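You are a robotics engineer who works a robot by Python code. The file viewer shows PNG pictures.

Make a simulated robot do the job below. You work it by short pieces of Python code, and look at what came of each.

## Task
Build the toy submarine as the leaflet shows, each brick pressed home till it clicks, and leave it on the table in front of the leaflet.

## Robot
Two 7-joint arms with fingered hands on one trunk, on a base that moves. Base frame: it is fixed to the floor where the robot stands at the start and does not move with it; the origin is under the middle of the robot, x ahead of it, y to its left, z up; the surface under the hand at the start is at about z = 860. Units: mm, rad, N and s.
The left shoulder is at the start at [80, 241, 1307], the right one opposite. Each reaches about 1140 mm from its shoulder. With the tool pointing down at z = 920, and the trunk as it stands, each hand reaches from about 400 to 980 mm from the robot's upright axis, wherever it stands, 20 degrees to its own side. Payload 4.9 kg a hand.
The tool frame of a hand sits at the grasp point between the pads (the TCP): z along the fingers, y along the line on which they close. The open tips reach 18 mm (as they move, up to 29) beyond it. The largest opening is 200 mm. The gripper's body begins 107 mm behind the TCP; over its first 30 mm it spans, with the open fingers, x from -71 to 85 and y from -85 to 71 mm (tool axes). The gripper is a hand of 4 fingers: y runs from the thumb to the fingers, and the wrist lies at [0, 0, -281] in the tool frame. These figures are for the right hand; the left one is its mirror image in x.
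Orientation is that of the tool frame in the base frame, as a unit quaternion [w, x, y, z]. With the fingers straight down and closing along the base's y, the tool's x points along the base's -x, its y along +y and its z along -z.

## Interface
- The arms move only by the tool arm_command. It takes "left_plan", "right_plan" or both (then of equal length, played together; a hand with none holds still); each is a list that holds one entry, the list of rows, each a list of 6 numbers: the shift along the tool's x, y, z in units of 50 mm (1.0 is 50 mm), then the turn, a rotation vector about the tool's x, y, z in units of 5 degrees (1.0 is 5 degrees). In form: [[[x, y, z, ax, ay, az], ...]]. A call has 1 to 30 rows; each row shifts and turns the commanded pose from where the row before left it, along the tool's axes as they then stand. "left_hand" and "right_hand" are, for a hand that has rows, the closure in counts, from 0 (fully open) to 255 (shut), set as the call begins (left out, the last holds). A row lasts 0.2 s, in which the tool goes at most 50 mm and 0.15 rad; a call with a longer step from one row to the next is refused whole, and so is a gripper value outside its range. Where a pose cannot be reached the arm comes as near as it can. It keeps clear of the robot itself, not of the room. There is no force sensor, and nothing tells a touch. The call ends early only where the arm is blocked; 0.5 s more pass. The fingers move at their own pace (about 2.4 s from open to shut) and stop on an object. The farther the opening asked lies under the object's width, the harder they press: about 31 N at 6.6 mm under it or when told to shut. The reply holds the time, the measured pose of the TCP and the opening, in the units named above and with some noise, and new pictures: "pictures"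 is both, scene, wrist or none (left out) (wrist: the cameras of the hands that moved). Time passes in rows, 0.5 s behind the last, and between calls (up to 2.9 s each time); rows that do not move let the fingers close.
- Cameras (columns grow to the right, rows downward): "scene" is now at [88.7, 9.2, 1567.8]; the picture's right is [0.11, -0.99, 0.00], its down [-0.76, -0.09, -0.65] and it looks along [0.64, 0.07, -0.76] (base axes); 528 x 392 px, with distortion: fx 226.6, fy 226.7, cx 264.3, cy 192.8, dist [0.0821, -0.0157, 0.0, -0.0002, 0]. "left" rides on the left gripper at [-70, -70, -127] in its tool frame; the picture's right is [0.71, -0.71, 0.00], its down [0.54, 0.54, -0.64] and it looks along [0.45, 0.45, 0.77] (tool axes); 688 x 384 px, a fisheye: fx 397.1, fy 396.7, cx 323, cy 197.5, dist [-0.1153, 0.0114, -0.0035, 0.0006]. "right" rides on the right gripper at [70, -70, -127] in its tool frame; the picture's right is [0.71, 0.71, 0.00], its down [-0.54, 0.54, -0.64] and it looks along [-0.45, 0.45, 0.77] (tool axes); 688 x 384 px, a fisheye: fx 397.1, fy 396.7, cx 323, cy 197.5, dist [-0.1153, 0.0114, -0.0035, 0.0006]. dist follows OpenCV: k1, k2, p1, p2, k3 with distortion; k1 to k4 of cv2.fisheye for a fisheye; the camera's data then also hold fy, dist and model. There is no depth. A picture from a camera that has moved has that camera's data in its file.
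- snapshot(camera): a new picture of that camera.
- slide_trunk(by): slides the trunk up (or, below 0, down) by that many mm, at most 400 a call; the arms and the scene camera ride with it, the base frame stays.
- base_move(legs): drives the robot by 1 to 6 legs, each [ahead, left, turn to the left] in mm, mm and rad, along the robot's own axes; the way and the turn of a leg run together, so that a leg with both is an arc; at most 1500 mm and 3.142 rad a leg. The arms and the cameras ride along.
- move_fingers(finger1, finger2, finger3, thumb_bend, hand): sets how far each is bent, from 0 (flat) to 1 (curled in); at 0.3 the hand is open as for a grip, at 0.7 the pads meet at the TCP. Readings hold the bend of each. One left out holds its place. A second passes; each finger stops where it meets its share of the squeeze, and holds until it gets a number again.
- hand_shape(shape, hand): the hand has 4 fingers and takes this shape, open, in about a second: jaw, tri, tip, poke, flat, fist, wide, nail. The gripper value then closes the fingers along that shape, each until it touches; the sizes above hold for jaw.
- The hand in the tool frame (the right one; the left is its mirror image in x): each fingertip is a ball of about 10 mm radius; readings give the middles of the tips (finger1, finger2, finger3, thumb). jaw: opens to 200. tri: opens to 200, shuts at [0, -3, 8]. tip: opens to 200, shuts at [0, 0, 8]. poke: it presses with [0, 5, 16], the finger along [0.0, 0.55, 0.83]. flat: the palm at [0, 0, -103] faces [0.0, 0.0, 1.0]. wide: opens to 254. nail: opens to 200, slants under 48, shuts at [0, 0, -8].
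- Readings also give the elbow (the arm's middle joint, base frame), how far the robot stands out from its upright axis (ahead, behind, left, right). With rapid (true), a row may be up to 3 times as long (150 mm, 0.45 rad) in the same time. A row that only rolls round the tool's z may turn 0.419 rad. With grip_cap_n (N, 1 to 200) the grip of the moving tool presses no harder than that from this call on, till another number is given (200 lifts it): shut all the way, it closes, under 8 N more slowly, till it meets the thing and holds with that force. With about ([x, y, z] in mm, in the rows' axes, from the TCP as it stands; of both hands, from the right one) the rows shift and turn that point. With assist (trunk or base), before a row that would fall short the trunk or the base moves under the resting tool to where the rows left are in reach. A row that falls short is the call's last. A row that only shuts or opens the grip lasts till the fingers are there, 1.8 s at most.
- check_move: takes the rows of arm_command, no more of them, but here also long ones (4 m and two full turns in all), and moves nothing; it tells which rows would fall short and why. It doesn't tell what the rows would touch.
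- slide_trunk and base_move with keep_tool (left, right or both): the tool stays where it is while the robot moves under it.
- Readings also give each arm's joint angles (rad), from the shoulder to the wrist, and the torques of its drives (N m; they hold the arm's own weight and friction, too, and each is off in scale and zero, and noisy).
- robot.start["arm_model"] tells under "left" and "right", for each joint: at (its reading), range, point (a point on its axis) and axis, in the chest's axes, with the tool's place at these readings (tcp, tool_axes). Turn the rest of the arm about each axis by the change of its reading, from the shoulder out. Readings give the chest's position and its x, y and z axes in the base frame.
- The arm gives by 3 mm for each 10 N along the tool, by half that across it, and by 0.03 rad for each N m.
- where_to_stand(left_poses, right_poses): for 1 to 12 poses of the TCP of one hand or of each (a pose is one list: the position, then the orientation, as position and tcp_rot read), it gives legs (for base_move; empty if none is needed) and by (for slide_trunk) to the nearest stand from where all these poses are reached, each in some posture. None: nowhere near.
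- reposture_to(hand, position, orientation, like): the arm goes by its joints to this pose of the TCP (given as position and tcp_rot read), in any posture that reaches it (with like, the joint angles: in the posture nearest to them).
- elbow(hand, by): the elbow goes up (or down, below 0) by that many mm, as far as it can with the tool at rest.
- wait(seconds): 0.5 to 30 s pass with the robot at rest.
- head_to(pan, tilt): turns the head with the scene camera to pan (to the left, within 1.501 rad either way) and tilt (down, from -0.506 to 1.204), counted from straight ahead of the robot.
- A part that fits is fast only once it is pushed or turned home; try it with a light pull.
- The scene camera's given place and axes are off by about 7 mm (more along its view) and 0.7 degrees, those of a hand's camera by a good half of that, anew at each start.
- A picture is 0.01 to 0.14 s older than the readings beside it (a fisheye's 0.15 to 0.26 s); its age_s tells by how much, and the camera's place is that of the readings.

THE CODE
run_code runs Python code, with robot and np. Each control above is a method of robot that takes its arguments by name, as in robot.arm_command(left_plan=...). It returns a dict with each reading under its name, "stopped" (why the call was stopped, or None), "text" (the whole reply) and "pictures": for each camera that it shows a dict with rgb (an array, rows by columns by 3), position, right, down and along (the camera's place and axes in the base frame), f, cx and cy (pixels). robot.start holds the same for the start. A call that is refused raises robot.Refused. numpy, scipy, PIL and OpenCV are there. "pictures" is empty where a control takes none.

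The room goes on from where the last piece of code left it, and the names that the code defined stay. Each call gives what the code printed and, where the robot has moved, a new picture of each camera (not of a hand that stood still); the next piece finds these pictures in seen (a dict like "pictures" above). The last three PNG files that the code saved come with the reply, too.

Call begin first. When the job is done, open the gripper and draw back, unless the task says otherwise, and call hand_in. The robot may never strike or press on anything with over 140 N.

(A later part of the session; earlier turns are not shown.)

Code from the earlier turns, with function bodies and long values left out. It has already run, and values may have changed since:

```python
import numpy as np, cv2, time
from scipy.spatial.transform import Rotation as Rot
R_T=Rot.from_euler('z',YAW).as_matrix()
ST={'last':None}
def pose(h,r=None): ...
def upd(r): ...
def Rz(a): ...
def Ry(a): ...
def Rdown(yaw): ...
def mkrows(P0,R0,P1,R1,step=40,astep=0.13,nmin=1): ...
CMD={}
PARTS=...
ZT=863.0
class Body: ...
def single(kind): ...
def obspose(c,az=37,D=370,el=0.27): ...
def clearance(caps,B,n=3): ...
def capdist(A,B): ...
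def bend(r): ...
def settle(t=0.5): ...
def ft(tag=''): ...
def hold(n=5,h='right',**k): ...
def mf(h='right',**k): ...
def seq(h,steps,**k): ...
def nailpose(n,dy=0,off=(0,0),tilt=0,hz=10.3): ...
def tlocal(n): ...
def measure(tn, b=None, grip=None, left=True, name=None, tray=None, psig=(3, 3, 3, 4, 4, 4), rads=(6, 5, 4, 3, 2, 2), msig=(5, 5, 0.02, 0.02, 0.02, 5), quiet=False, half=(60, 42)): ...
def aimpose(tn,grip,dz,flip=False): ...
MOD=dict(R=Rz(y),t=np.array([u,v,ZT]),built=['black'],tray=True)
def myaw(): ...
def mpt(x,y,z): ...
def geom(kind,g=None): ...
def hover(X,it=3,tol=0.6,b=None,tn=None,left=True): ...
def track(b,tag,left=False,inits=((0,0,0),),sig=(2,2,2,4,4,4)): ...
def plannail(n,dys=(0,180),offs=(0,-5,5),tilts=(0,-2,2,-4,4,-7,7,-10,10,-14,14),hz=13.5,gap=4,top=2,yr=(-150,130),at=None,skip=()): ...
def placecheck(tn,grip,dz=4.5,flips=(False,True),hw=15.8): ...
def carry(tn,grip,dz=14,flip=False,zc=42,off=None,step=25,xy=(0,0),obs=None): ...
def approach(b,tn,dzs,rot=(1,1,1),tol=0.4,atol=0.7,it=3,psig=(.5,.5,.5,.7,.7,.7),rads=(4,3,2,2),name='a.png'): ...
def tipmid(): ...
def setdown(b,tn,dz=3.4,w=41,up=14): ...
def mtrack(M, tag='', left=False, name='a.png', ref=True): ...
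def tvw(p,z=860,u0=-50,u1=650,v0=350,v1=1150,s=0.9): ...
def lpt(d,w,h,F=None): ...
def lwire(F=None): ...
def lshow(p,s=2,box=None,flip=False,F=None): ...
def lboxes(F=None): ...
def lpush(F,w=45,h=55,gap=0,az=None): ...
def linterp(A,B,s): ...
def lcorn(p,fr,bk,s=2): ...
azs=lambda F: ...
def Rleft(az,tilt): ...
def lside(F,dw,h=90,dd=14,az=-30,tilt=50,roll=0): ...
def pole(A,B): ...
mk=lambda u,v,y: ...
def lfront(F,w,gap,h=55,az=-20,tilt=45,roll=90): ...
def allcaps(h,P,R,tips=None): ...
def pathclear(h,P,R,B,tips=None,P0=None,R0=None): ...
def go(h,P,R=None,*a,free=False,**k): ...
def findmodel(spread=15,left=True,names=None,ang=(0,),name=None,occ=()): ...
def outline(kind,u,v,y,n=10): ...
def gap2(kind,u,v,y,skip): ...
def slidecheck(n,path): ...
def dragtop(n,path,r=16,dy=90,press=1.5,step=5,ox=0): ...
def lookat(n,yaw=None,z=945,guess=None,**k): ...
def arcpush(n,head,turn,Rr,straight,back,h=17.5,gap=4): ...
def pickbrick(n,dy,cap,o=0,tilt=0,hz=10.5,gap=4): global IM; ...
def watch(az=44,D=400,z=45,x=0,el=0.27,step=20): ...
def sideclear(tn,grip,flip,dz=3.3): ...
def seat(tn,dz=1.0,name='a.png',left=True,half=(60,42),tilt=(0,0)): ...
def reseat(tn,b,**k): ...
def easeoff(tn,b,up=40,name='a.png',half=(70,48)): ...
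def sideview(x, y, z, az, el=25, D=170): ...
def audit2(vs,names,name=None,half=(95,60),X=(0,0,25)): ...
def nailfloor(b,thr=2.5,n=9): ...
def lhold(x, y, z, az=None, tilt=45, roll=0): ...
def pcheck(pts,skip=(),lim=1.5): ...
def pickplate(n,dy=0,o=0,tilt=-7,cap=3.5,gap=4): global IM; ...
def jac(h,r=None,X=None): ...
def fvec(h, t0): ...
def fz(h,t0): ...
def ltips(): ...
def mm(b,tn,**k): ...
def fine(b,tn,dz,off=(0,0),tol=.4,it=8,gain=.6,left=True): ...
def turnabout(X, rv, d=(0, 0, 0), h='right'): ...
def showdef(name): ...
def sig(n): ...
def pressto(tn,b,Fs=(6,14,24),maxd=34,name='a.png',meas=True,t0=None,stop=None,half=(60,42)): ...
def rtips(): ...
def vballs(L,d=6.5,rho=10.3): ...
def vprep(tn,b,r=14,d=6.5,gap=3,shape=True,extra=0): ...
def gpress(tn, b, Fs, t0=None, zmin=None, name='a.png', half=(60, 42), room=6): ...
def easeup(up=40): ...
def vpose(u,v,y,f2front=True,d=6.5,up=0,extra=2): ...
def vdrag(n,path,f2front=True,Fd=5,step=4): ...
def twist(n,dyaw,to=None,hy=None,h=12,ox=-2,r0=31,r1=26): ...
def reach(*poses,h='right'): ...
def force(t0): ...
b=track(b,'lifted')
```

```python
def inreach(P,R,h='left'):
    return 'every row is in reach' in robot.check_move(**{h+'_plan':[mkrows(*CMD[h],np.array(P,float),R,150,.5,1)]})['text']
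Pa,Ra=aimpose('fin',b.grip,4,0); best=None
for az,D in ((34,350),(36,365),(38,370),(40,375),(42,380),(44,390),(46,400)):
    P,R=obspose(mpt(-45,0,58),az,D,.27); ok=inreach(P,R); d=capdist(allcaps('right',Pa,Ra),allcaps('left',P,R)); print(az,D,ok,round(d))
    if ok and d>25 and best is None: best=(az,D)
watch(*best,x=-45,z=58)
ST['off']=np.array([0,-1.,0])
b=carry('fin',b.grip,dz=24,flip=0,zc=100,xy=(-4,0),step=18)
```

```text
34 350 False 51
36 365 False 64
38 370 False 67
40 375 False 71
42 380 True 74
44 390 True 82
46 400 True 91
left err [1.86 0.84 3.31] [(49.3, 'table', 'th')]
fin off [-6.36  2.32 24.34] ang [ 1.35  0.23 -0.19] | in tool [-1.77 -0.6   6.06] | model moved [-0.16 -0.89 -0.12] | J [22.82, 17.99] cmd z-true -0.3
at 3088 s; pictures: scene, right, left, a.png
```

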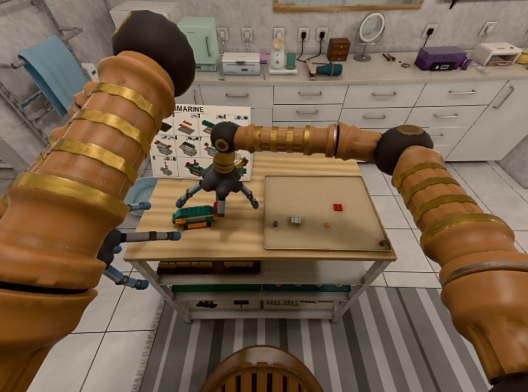

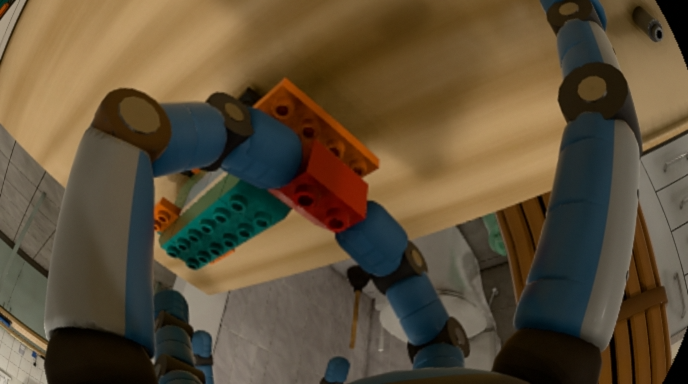

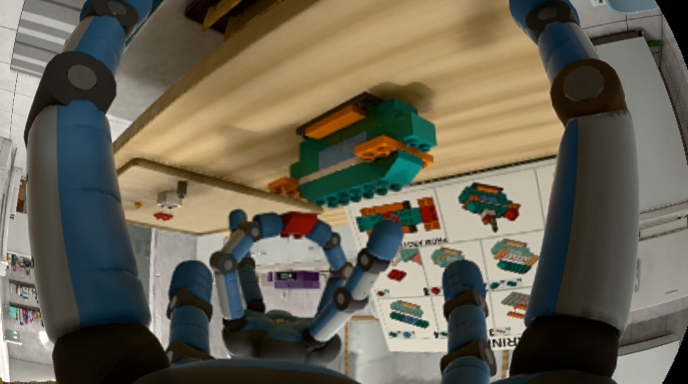

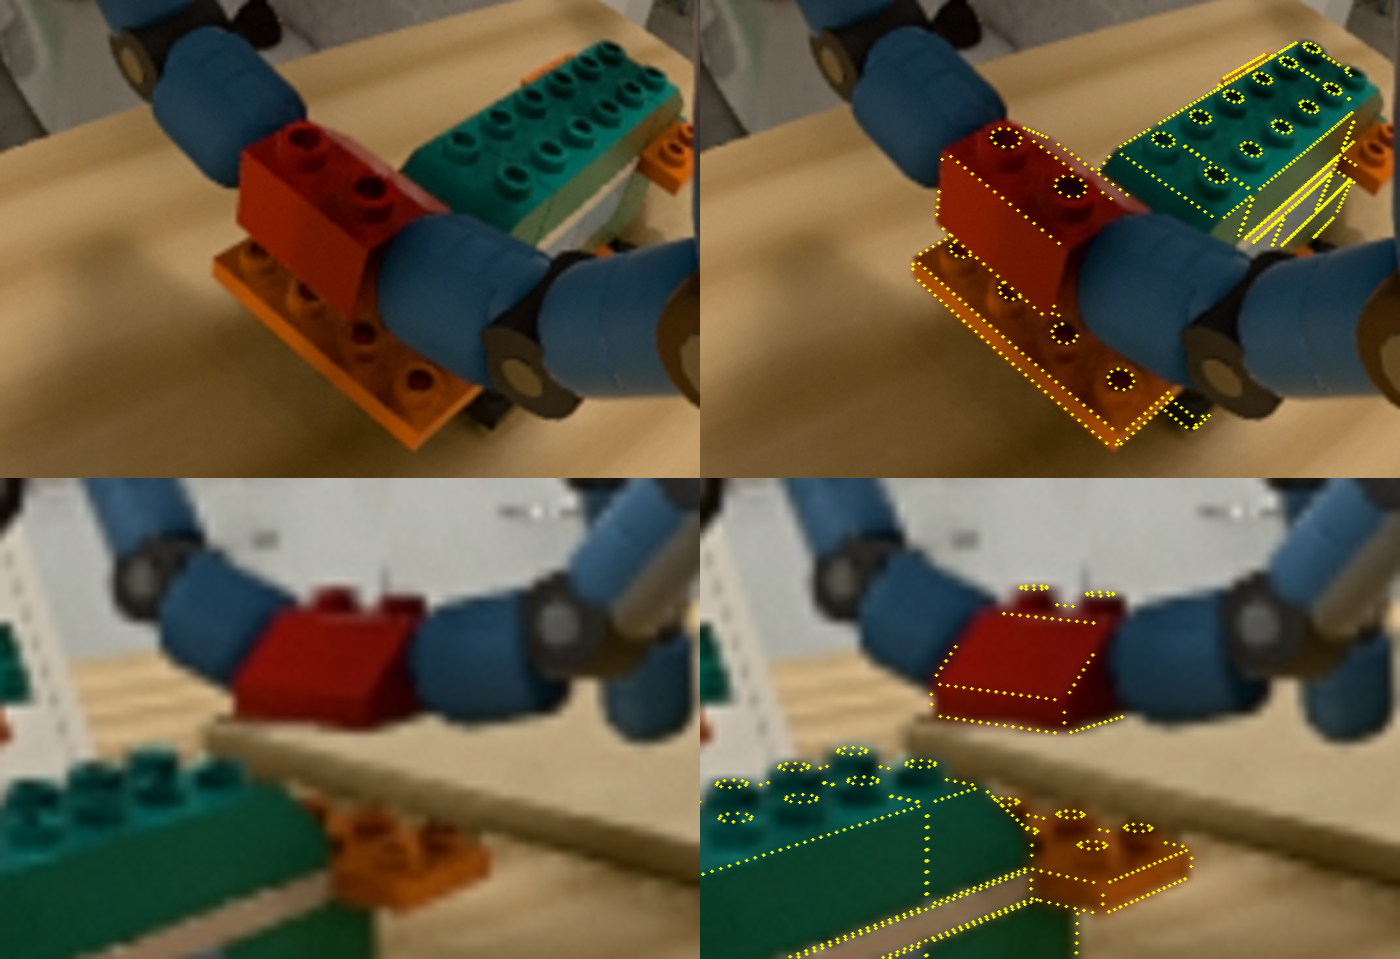

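```python
b=measure('fin',grip=b.grip,quiet=True,psig=(1.5,1.5,1.5,3,3,2),rads=(4,3,2,2))
b=approach(b,'fin',((15,-2,0),(8.5,-1,0)),it=2,psig=(.7,.7,.7,1.2,1.2,1))
b=fine(b,'fin',6.2,off=(-0.2,0),tol=.35,it=5)
b=measure('fin',grip=b.grip,quiet=True,psig=(.5,.5,.5,.7,.7,.7),rads=(4,3,2,2),name='a.png',half=(50,36))
```

```text
fin off [-6.36  2.44 24.32] ang [ 1.79  0.25 -0.02] | in tool [-1.77 -0.48  6.09] | model moved [ 0.03 -0.03  0.02] | J [22.82, 17.99] cmd z-true -0.3
fin off [-2.74 -0.44 14.92] ang [0.33 0.18 0.04] | in tool [-1.65 -0.49  5.98] | model moved [-0.06  0.42 -0.02] | J [22.77, 18.04] cmd z-true -0.2
fin off [-2.25  0.18 15.01] ang [-0.21  0.16 -0.03] | in tool [-1.62 -0.51  5.83] | model moved [-0.59  0.67  0.03] | J [22.21, 18.08] cmd z-true -0.1
fin off [-0.53 -0.59  7.75] ang [-1.57 -0.28  0.28] | in tool [-1.54 -0.65  6.08] | model moved [ 1.28 -0.86  0.03] | J [22.46, 18.06] cmd z-true 0.4
fin off [-0.38 -0.33  8.09] ang [-0.71  0.33  0.14] | in tool [-1.57 -0.71  6.17] | model moved [-0.23 -0.34 -0.07] | J [22.98, 17.78] cmd z-true 0.4
fin off [-1.22  0.17  7.83] ang [-0.01  0.05 -0.1 ] | in tool [-1.71 -0.8   5.89] | model moved [-0.32 -0.04 -0.03] | J [22.56, 18.18] cmd z-true -0.1
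fin off [-0.05 -0.51  6.42] ang [ 0.28 -0.1  -0.1 ] | in tool [-1.72 -0.78  5.78] | model moved [0.16 0.61 0.02] | J [23.12, 18.15] cmd z-true 0.4
fin off [-1.03  0.04  6.11] ang [ 0.54 -0.13 -0.06] | in tool [-1.62 -0.88  5.6 ] | model moved [-0.63 -0.41 -0.04] | J [22.64, 18.14] cmd z-true 0.7
fin off [-1.04 -0.01  6.15] ang [ 0.65 -0.06 -0.05] | in tool [-1.53 -0.96  5.53] | model moved [ 0.06 -0.08  0.02] | J [22.78, 17.98] cmd z-true 0.8
fin off [-0.08 -0.55  6.44] ang [0.53 0.49 0.07] | in tool [-1.4  -0.86  5.61] | model moved [0.34 0.55 0.03] | J [22.74, 18.04] cmd z-true 0.4
fin off [-0.1  -0.51  6.44] ang [0.54 0.6  0.14] | in tool [-1.39 -0.81  5.62] | model moved [-0.   -0.05  0.  ] | J [22.74, 18.04] cmd z-true 0.4
at 3098 s; pictures: scene, right, a.png
```

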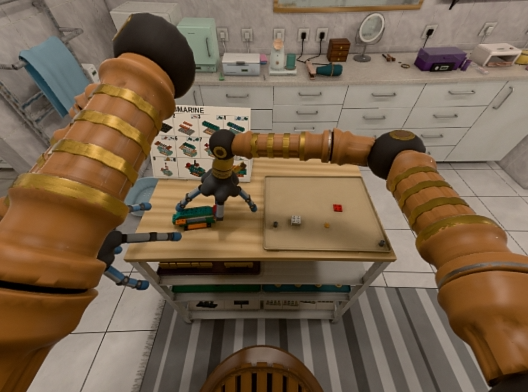

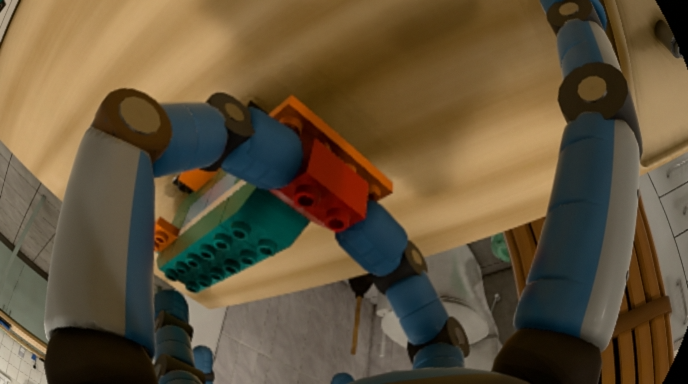

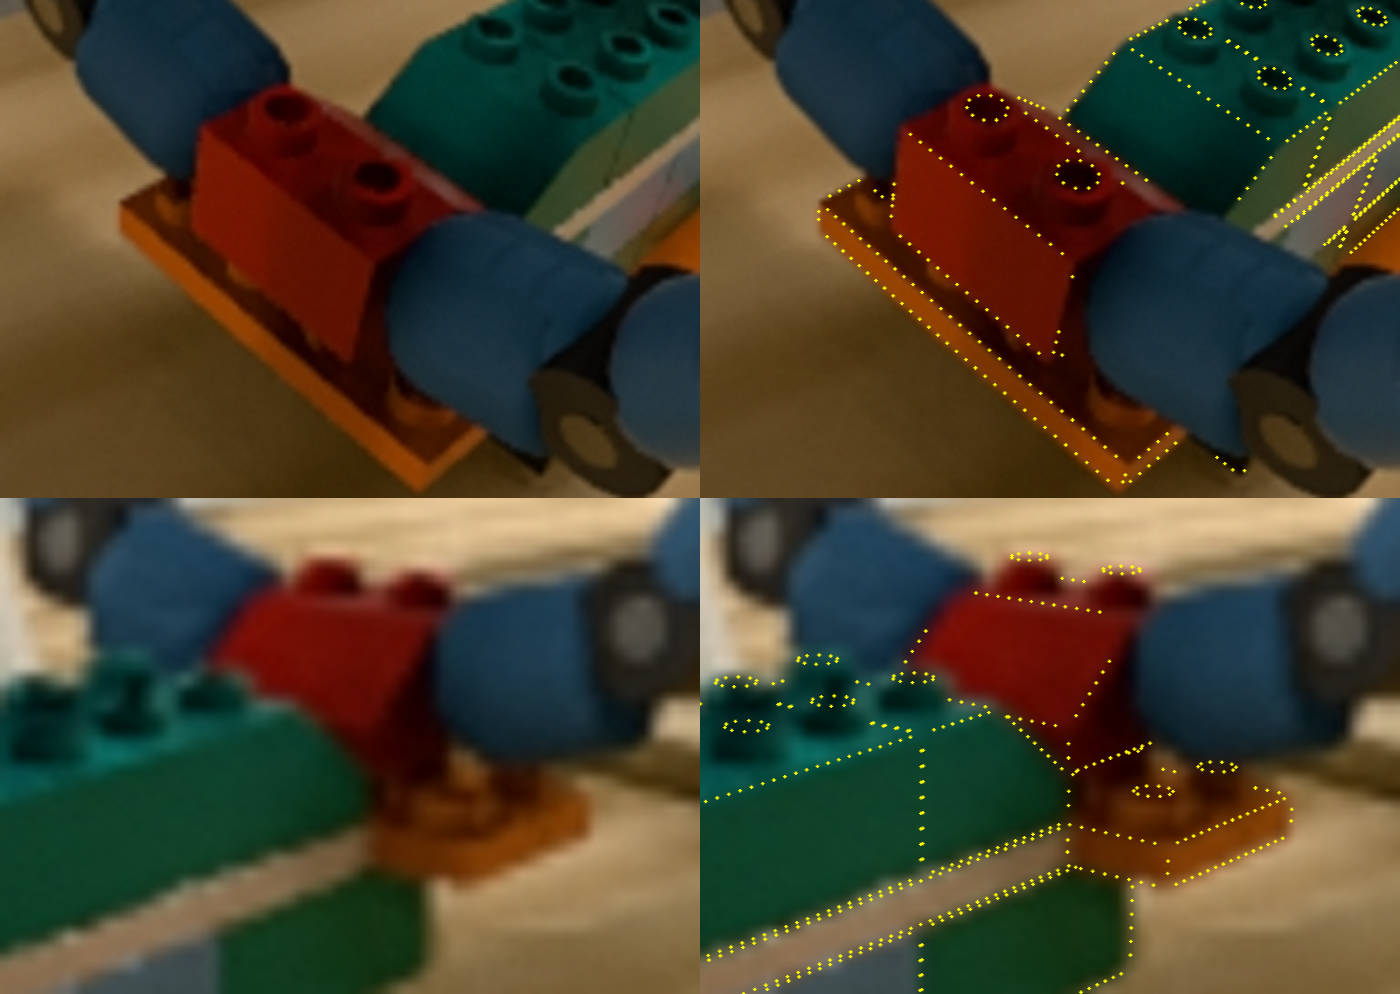

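```python
b=setdown(b,'fin',dz=3.8,w=41,up=22)
b=seat('fin',3.7,half=(50,36))
```

```text
fin off [-0.09  0.04  4.64] ang [0.35 0.39 0.07] | in tool [-1.32 -0.94  5.45] | model moved [-0.51 -0.01  0.01] | J [22.08, 17.54] cmd z-true -0.2
fin off [-0.03 -0.05  3.63] ang [ 0.15 -0.09 -0.18] | in tool [ 0.74 -2.05 26.02] | model moved [-0.64  0.77 -0.31] | J [22.4, 18.09] cmd z-true 2.2
fin off [0.1  0.05 3.46] ang [ 0.17 -0.15 -0.15] | in tool [ 0.64 -1.95 26.2 ] | model moved [ 0.03 -0.   -0.  ] | J [22.4, 18.09] cmd z-true 2.2
at 3101 s; pictures: scene, right, a.png
```

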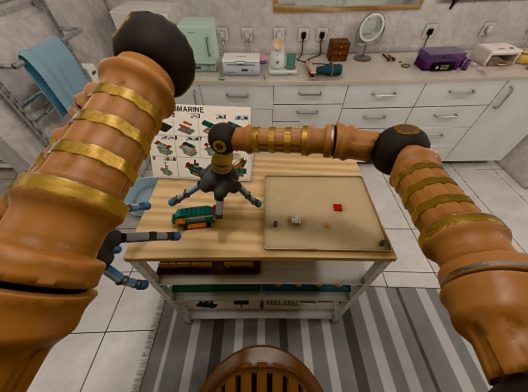

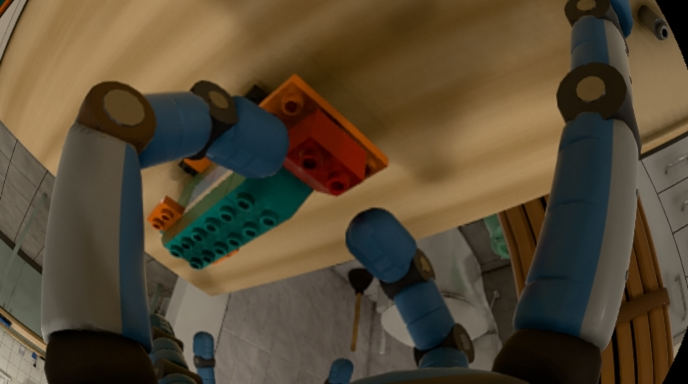

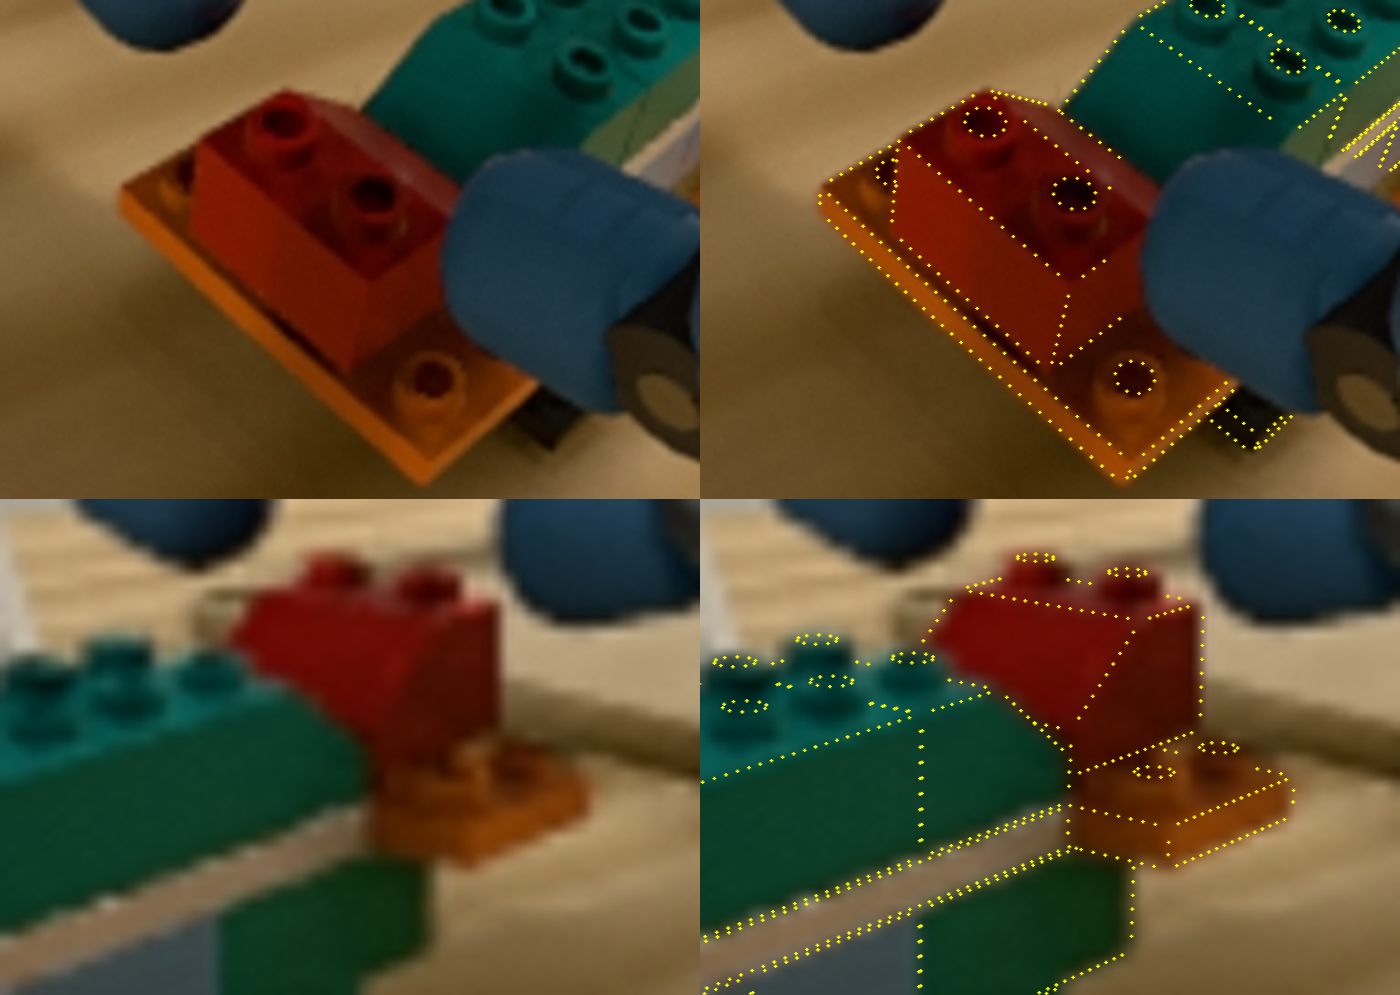

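```python
go('right',CMD['right'][0]+[0,0,45],quiet=True,step=20)
go('right',mpt(-70,0,145),Rdown(myaw()),quiet=True,step=20)
hold(1,grip_cap_n=200); upd(robot.hand_shape(shape='tip',hand='right')); ST['slant']=False
mf(finger1=0,finger3=bend(102),finger2=bend(9),thumb_bend=bend(9)); settle(1.5); ST['push']=9; ft()
def tripose(xp,zp,z3):
    t=np.array(ST['last']['right_fingertips']); c=(t[1]+t[3])/2; D=t[2]-c; L=np.hypot(D[0],D[2])
    a=np.degrees(np.arcsin((zp-z3)/L)-np.arcsin(D[2]/L)); R=MOD['R']@Ry(a)@Rdown(0)
    return mpt(xp,0,zp)-R@c,R
P,R=tripose(-70.5,79.6+25,82.7+22)
print((P+np.array(ST['last']['right_fingertips'])@R.T-MOD['t'])@MOD['R'])
go('right',P+ST['off'],R,quiet=True,step=20); settle()
b=measure('fin',b=b,quiet=True,psig=(.5,.5,1,2,2,1),rads=(4,3,2,2))
b=hover((-70.5,0,79.6+7),b=b,tn='fin',tol=.5); print(rtips())
```

```text
3107.7 fingers 124.6 [0.11, 0.69, 0.33, 0.7] [[138.6, -0.1, -9.1], [0.0, 10.9, 8.1], [-102.1, 0.7, 7.7], [0.0, -10.8, 8.6]]
[[-209.     -0.15  122.8 ]
 [ -70.5    10.85  104.85]
 [  31.6     0.65  104.7 ]
 [ -70.5   -10.85  104.35]]
fin off [-0.21 -0.11  3.39] ang [-0.22  0.9  -0.15] | in tool [10.74 -0.56 56.46] | model moved [-0.02  0.05 -0.08] | J [24.22, 17.44] cmd z-true 1.6
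fin off [-0.68 -0.16  3.2 ] ang [-0.52  1.99 -0.17] | in tool [ 9.44  0.26 41.19] | model moved [0.46 0.64 0.15] | J [24.25, 17.32] cmd z-true 1.0
fin off [-0.91 -0.2   3.15] ang [-0.61  2.53 -0.2 ] | in tool [10.33 -0.59 41.22] | model moved [ 0.54 -1.17 -0.1 ] | J [24.06, 17.65] cmd z-true 0.6
fin off [-1.01 -0.19  3.14] ang [-0.63  2.8  -0.15] | in tool [10.41 -0.56 41.26] | model moved [ 0.02 -0.11  0.01] | J [24.02, 17.64] cmd z-true 0.2
tips at [-70.43   0.08  87.2 ]
[[-208.94    0.42  105.37]
 [ -70.4    10.73   87.48]
 [  31.67    0.68   87.31]
 [ -70.46  -10.56   86.91]]
at 3112 s; pictures: scene, right
```

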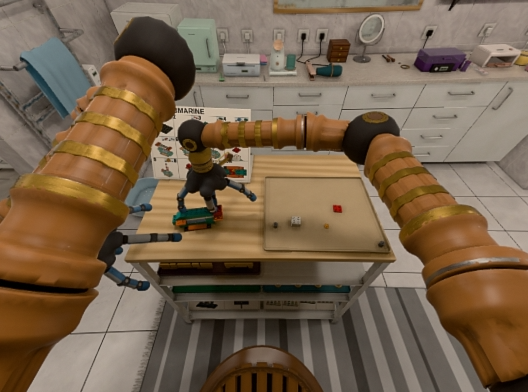

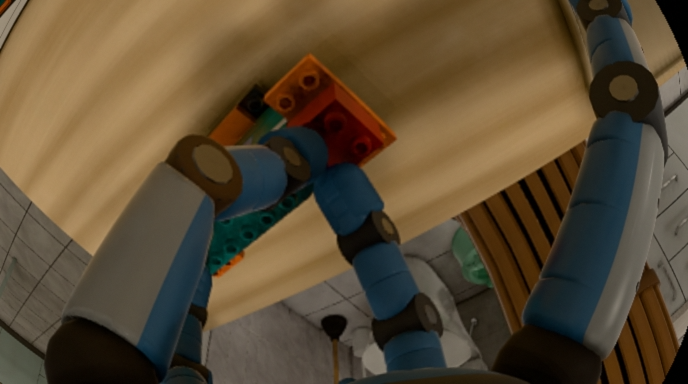

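```python
showdef('jac')
```

```text
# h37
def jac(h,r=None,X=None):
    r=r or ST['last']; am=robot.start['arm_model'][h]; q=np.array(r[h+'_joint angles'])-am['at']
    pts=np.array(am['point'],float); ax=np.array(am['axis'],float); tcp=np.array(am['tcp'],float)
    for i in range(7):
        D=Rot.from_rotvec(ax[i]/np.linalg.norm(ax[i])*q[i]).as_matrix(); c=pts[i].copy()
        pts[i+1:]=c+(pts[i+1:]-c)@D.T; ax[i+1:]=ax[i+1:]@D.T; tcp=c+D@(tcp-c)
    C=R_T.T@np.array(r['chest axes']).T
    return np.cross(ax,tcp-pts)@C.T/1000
at 3112 s; pictures: none, as the robot has not moved
```

```python
def jac6(h):
    r=ST['last']; am=robot.start['arm_model'][h]; q=np.array(r[h+'_joint angles'])-am['at']
    pts=np.array(am['point'],float); ax=np.array(am['axis'],float); tcp=np.array(am['tcp'],float)
    for i in range(7):
        D=Rot.from_rotvec(ax[i]/np.linalg.norm(ax[i])*q[i]).as_matrix(); c=pts[i].copy()
        pts[i+1:]=c+(pts[i+1:]-c)@D.T; ax[i+1:]=ax[i+1:]@D.T; tcp=c+D@(tcp-c)
    C=R_T.T@np.array(r['chest axes']).T
    return np.cross(ax,tcp-pts)@C.T/1000, ax@C.T
def two(t0):
    Jv,Jw=jac6('right'); R=CMD['right'][1]; t=np.array(ST['last']['right_fingertips'])/1000
    A=np.array([(Jv+np.cross(Jw,R@p))[:,2] for p in ((t[1]+t[3])/2,t[2])]).T
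    d=np.array(ST['last']['right_joint torques'])-t0; W=1/np.array([.4,.4,.4,.3,.1,.1,.1])
    return np.linalg.lstsq(A*W[:,None],-d*W,rcond=None)[0]
go('right',CMD['right'][0]-[0,0,2],quiet=True); settle()
t0=np.array(ST['last']['right_joint torques']); ST['t0']=t0; z0=pose('right')[0][2]
for i in range(5):
    go('right',CMD['right'][0]-[0,0,1],quiet=True)
    print(i,'dz %.1f'%(pose('right')[0][2]-z0),two(t0),'fz %.1f'%fz('right',t0),ST['last']['right_fingertips'][2])
settle(); b=seat('fin',3.5,half=(90,60)); print(rtips()[1:],two(t0))
```

```text
0 dz -2.0 [ 1.78 -0.55] fz 1.2 [-102.1, 0.7, 7.7]
1 dz -1.0 [-1.57  4.16] fz 2.9 [-102.4, 0.3, 8.1]
2 dz -1.3 [1.21 5.12] fz 6.7 [-99.6, 0.2, 10.1]
3 dz -3.9 [0.38 1.05] fz 1.5 [-107.5, 1.1, 5.1]
4 dz -3.5 [-7.45 13.79] fz 7.3 [-102.8, -0.6, 9.6]
fin off [2.1  0.05 3.26] ang [-0.78  1.21  0.24] | in tool [13.1  -1.97 35.15] | model moved [ 2.18 -3.69 -0.43] | J [23.09, 14.43] cmd z-true -1.1
[[-65.25  12.55  81.72]
 [ 37.7    2.52  84.17]
 [-65.08  -8.75  81.17]] [-3.47  7.28]
at 3117 s; pictures: scene, right, a.png
```

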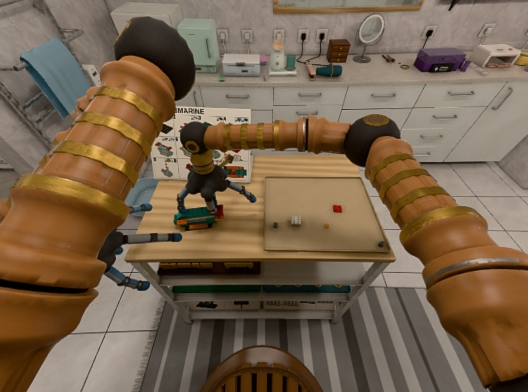

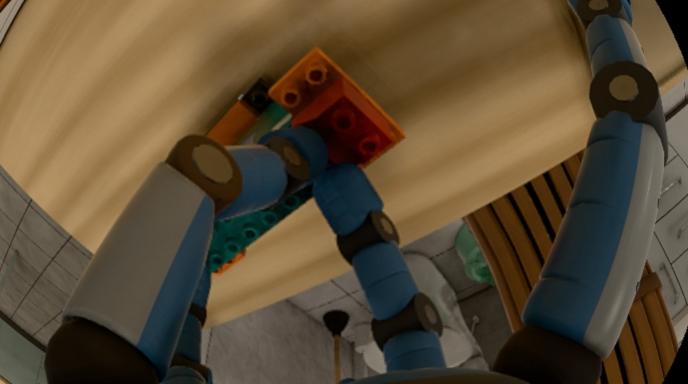

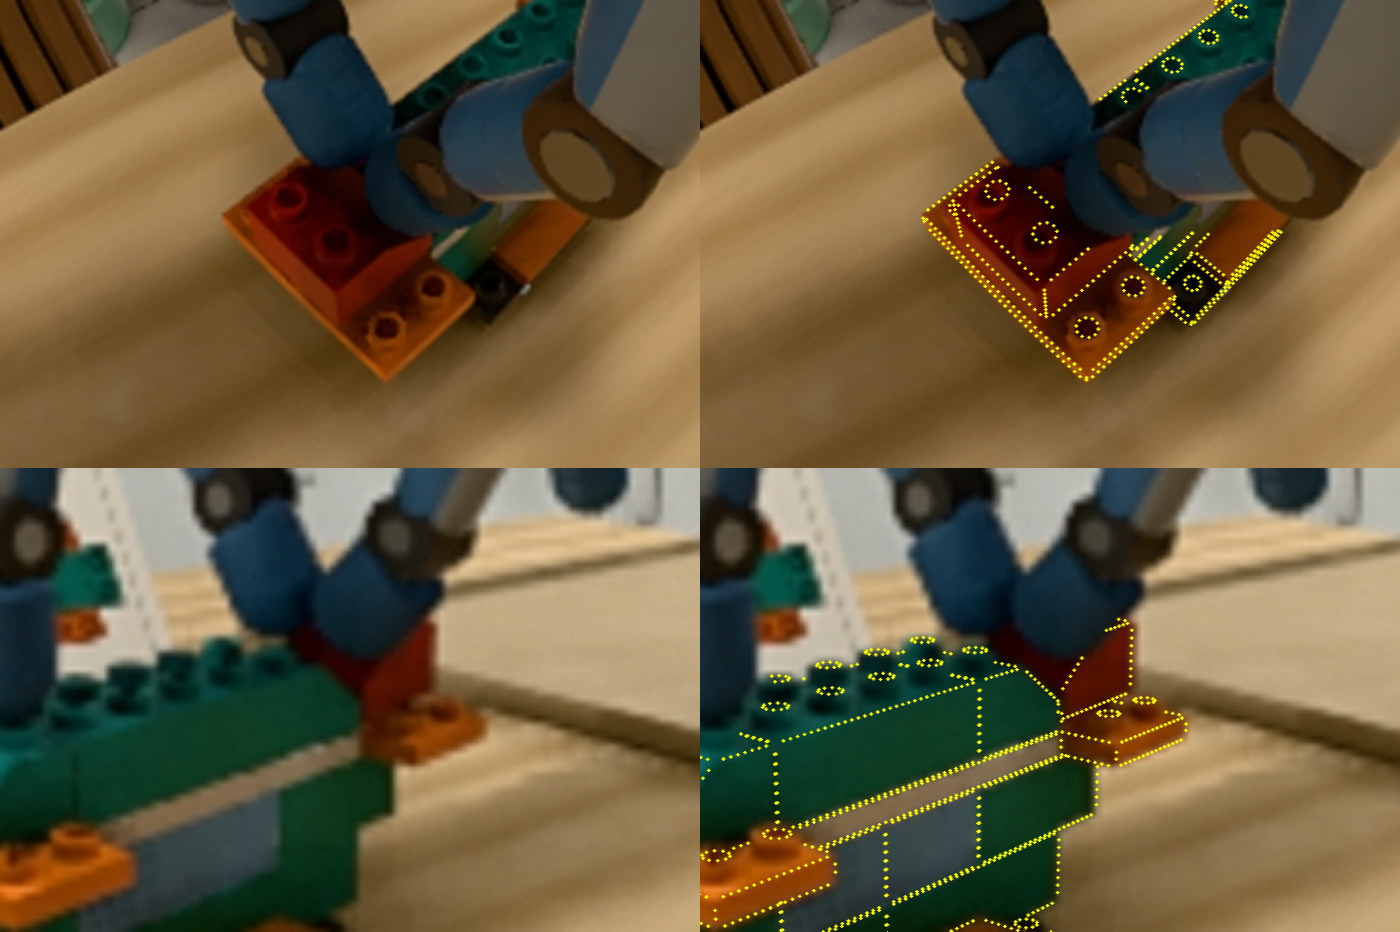

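```python
seq('right',[[0,0,2],[0,0,3],[0,0,4]]); settle(1); ft()
vs=findmodel(spread=5)
k,Rl,tl=tlocal('fin'); b=Body(single(k),MOD['R']@Rl,mpt(*(tl+[0,0,3.5])),(.2,.2,.3,.3,.3,.3),'fin')
P,R=tripose(-70.5,79.6+8,84.3+8); go('right',P+ST['off'],R,quiet=True,step=5); settle()
def hover2(X,it=3,tol=.5):
    for i in range(it+1):
        measure('fin',quiet=True,rads=(3,2,2)); e=mpt(*X)-tipmid()
        if np.abs(e).max()<tol or i==it: break
        go('right',CMD['right'][0]+e*(1 if np.linalg.norm(e)>2 else .6),step=8,quiet=True); settle()
    print(rtips()[1:])
hover2((-70.7,0,79.6+3))
```

```text
3119.5 fingers 124.6 [0.11, 0.7, 0.33, 0.7] [[138.6, -0.1, -9.1], [0.0, 10.5, 8.1], [-103.2, 0.9, 8.9], [0.0, -10.8, 8.6]]
model scores [79, 76, 67, 64] final 95 moved [-0.75  1.09] at [139.43 671.9  860.74] yaw 98.4
model moved [0.07 0.25 0.05] hand [149.76 603.23 956.06]
model moved [-0.09 -0.31 -0.01] hand [149.41 602.07 952.49]
model moved [-0.25  0.08  0.07] hand [149.09 601.06 951.87]
model moved [ 0.01 -0.01  0.  ] hand [149.12 601.07 951.86]
[[-71.12  11.13  82.97]
 [ 31.96   0.91  86.75]
 [-71.22 -10.17  82.46]]
at 3124 s; pictures: scene, right
```

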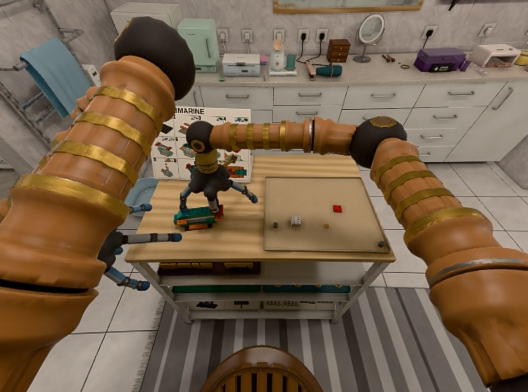

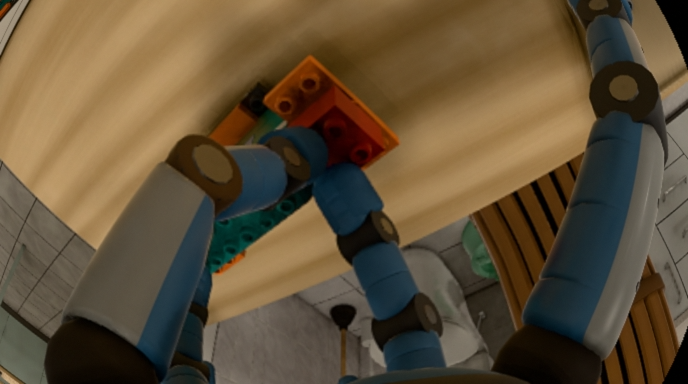

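```python
t0=np.array(ST['last']['right_joint torques']); ST['t0']=t0; z0=pose('right')[0][2]
def finlook(dz):
    k,Rl,tl=tlocal('fin'); bb=Body(single(k),MOD['R']@Rl,mpt(*(tl+[0,0,dz])),(1,1,2,3,3,1),'fin')
    bb=measure('fin',b=bb,quiet=True,psig=(.25,.25,2,2,3,.4),rads=(5,4,3,2,2),name='a.png',half=(60,42),mrads=(9,6,4,3,2))
    print('dz %.1f'%(pose('right')[0][2]-z0),'two',two(t0),'fz %.1f'%fz('right',t0)); print(rtips()[1:]); return bb
seq('right',[[0,0,-1.5]]*4); print(two(t0),ST['last']['right_fingertips'][1:])
b=finlook(3)
```

```text
[-1.52  7.22] [[0.0, 10.5, 8.1], [-102.0, -0.2, 6.9], [0.4, -8.6, 8.9]]
fin off [-0.53 -0.02  2.15] ang [-0.03  0.22 -0.14] | in tool [13.24 -0.27 32.97] | model moved [ 0.95 -1.19 -0.05] | J [21.32, 13.91] cmd z-true -2.1
dz -3.9 two [-1.52  7.22] fz 6.3
[[-68.45  10.66  78.84]
 [ 33.27  -0.9   85.08]
 [-68.97  -8.44  78.03]]
at 3125 s; pictures: scene, right, a.png
```

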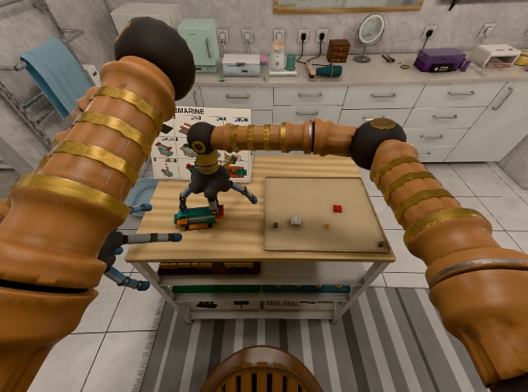

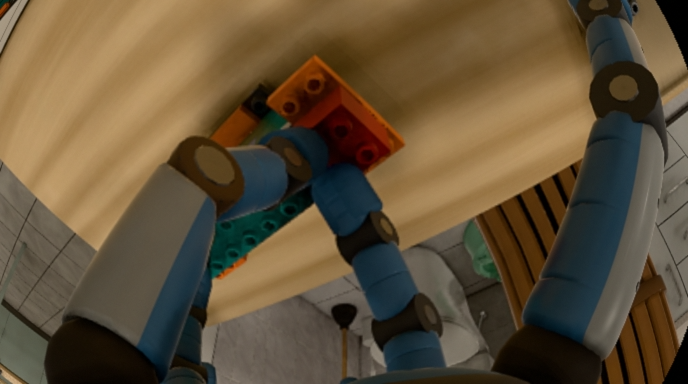

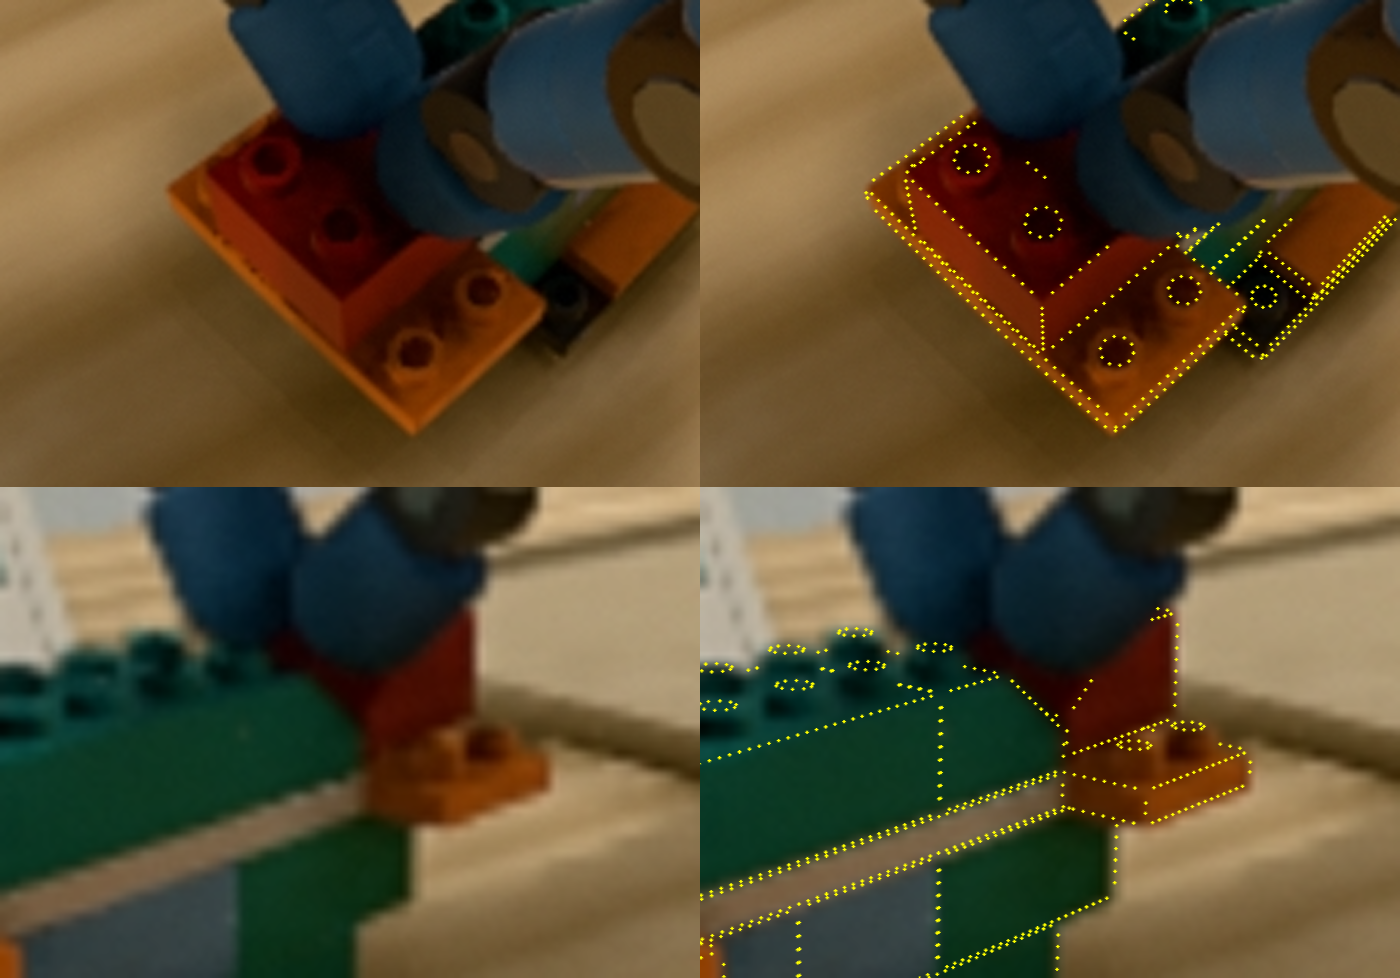

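```python
turnabout(rtips()[2],(0,-2,0),d=(0,0,-1.5)); settle()
b=finlook(1.5)
```

```text
fin off [ 0.33 -0.04  0.48] ang [-1.55  0.07 -0.05] | in tool [12.47  0.87 29.26] | model moved [-1.41 -2.42 -0.56] | J [21.09, 13.13] cmd z-true -2.1
dz -6.4 two [0.04 6.83] fz 7.4
[[-70.89   9.75  73.71]
 [ 31.21  -0.13  82.94]
 [-68.99 -10.85  72.91]]
at 3127 s; pictures: scene, right, a.png
```

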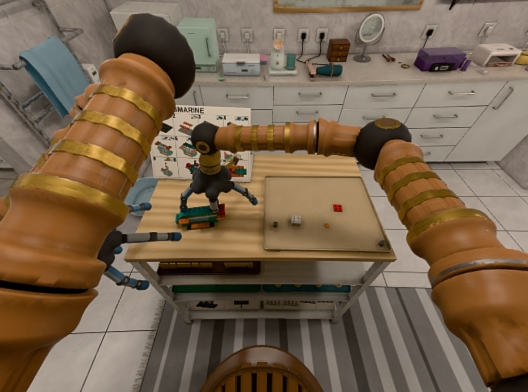

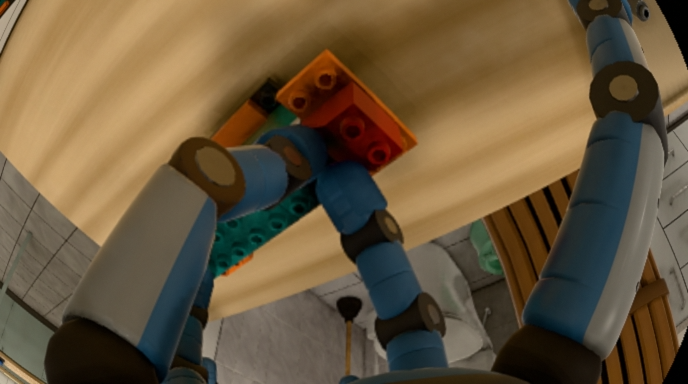

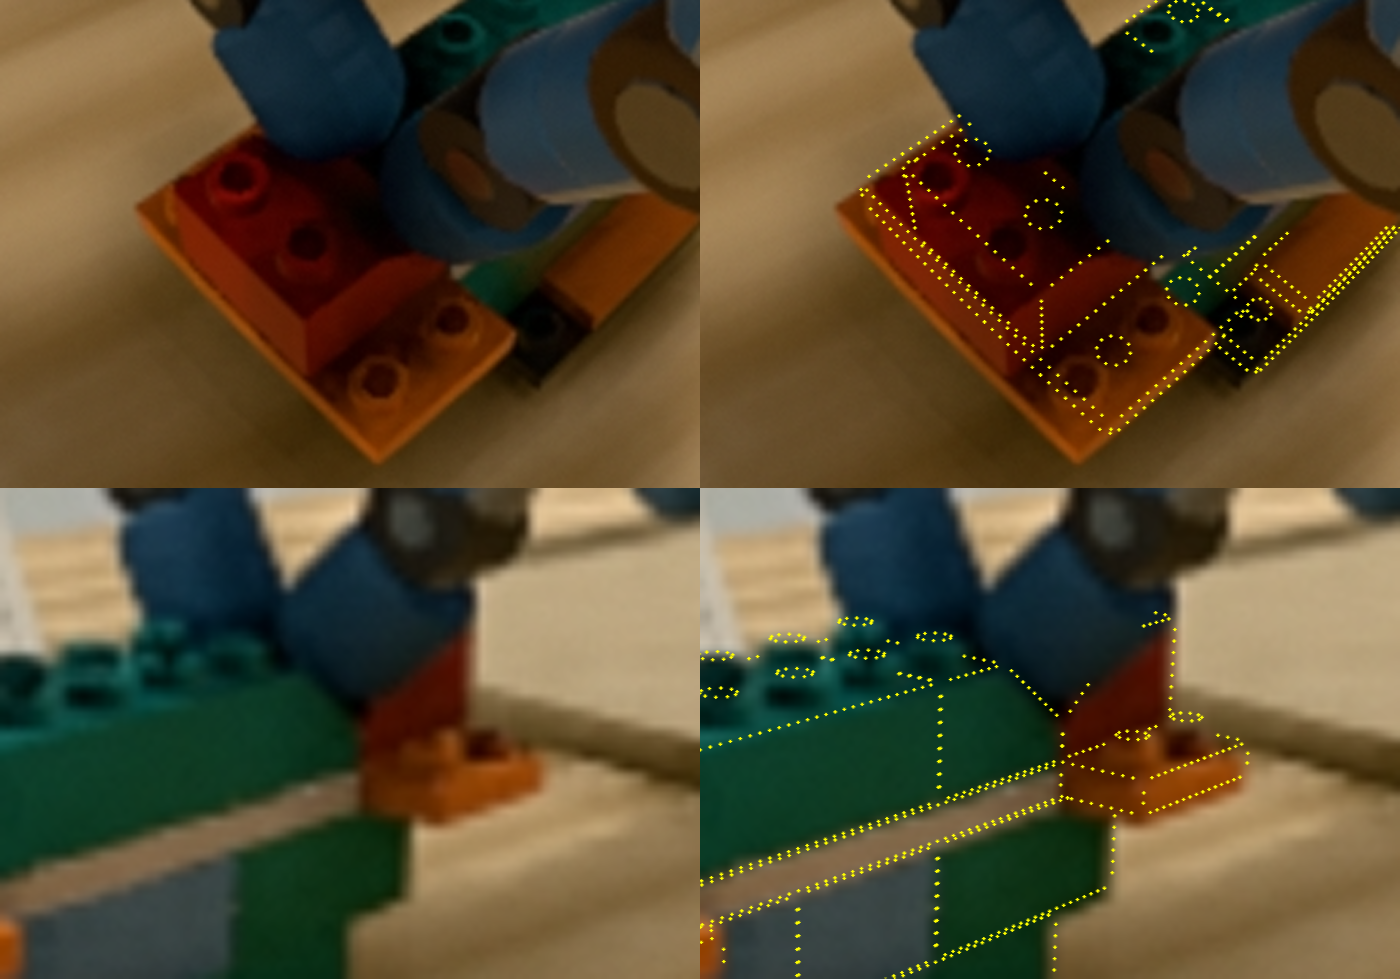

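```python
seq('right',[[0,0,1.5]]*4+[[0,0,3]]*3+[[0,0,8]]*2); settle()
go('right',CMD['right'][0]+MOD['R']@[10,0,8],quiet=True); settle()
MOD['t']=MOD['t']+MOD['R']@[-6,0,0]
vs=findmodel(spread=6)
b=seat('fin',2,half=(50,36))
audit2(vs,['orR','slR'],None)
```

```text
model scores [104, 101, 100, 90] final 113 moved [1.19 2.74] at [140.72 665.09 860.77] yaw 97.1
fin off [-0.05  0.01  2.27] ang [-1.25  1.81 -0.2 ] | in tool [33.55 -0.19 62.63] | model moved [ 0.45 -1.59 -0.08] | J [23.57, 18.0] cmd z-true 0.0
orR    [-0.12 -0.08  0.19] [-0.66 -1.55 -0.28]
slR    [ 0.35 -0.14  0.22] [-0.12 -0.13 -0.38]
at 3131 s; pictures: scene, right, a.png
```

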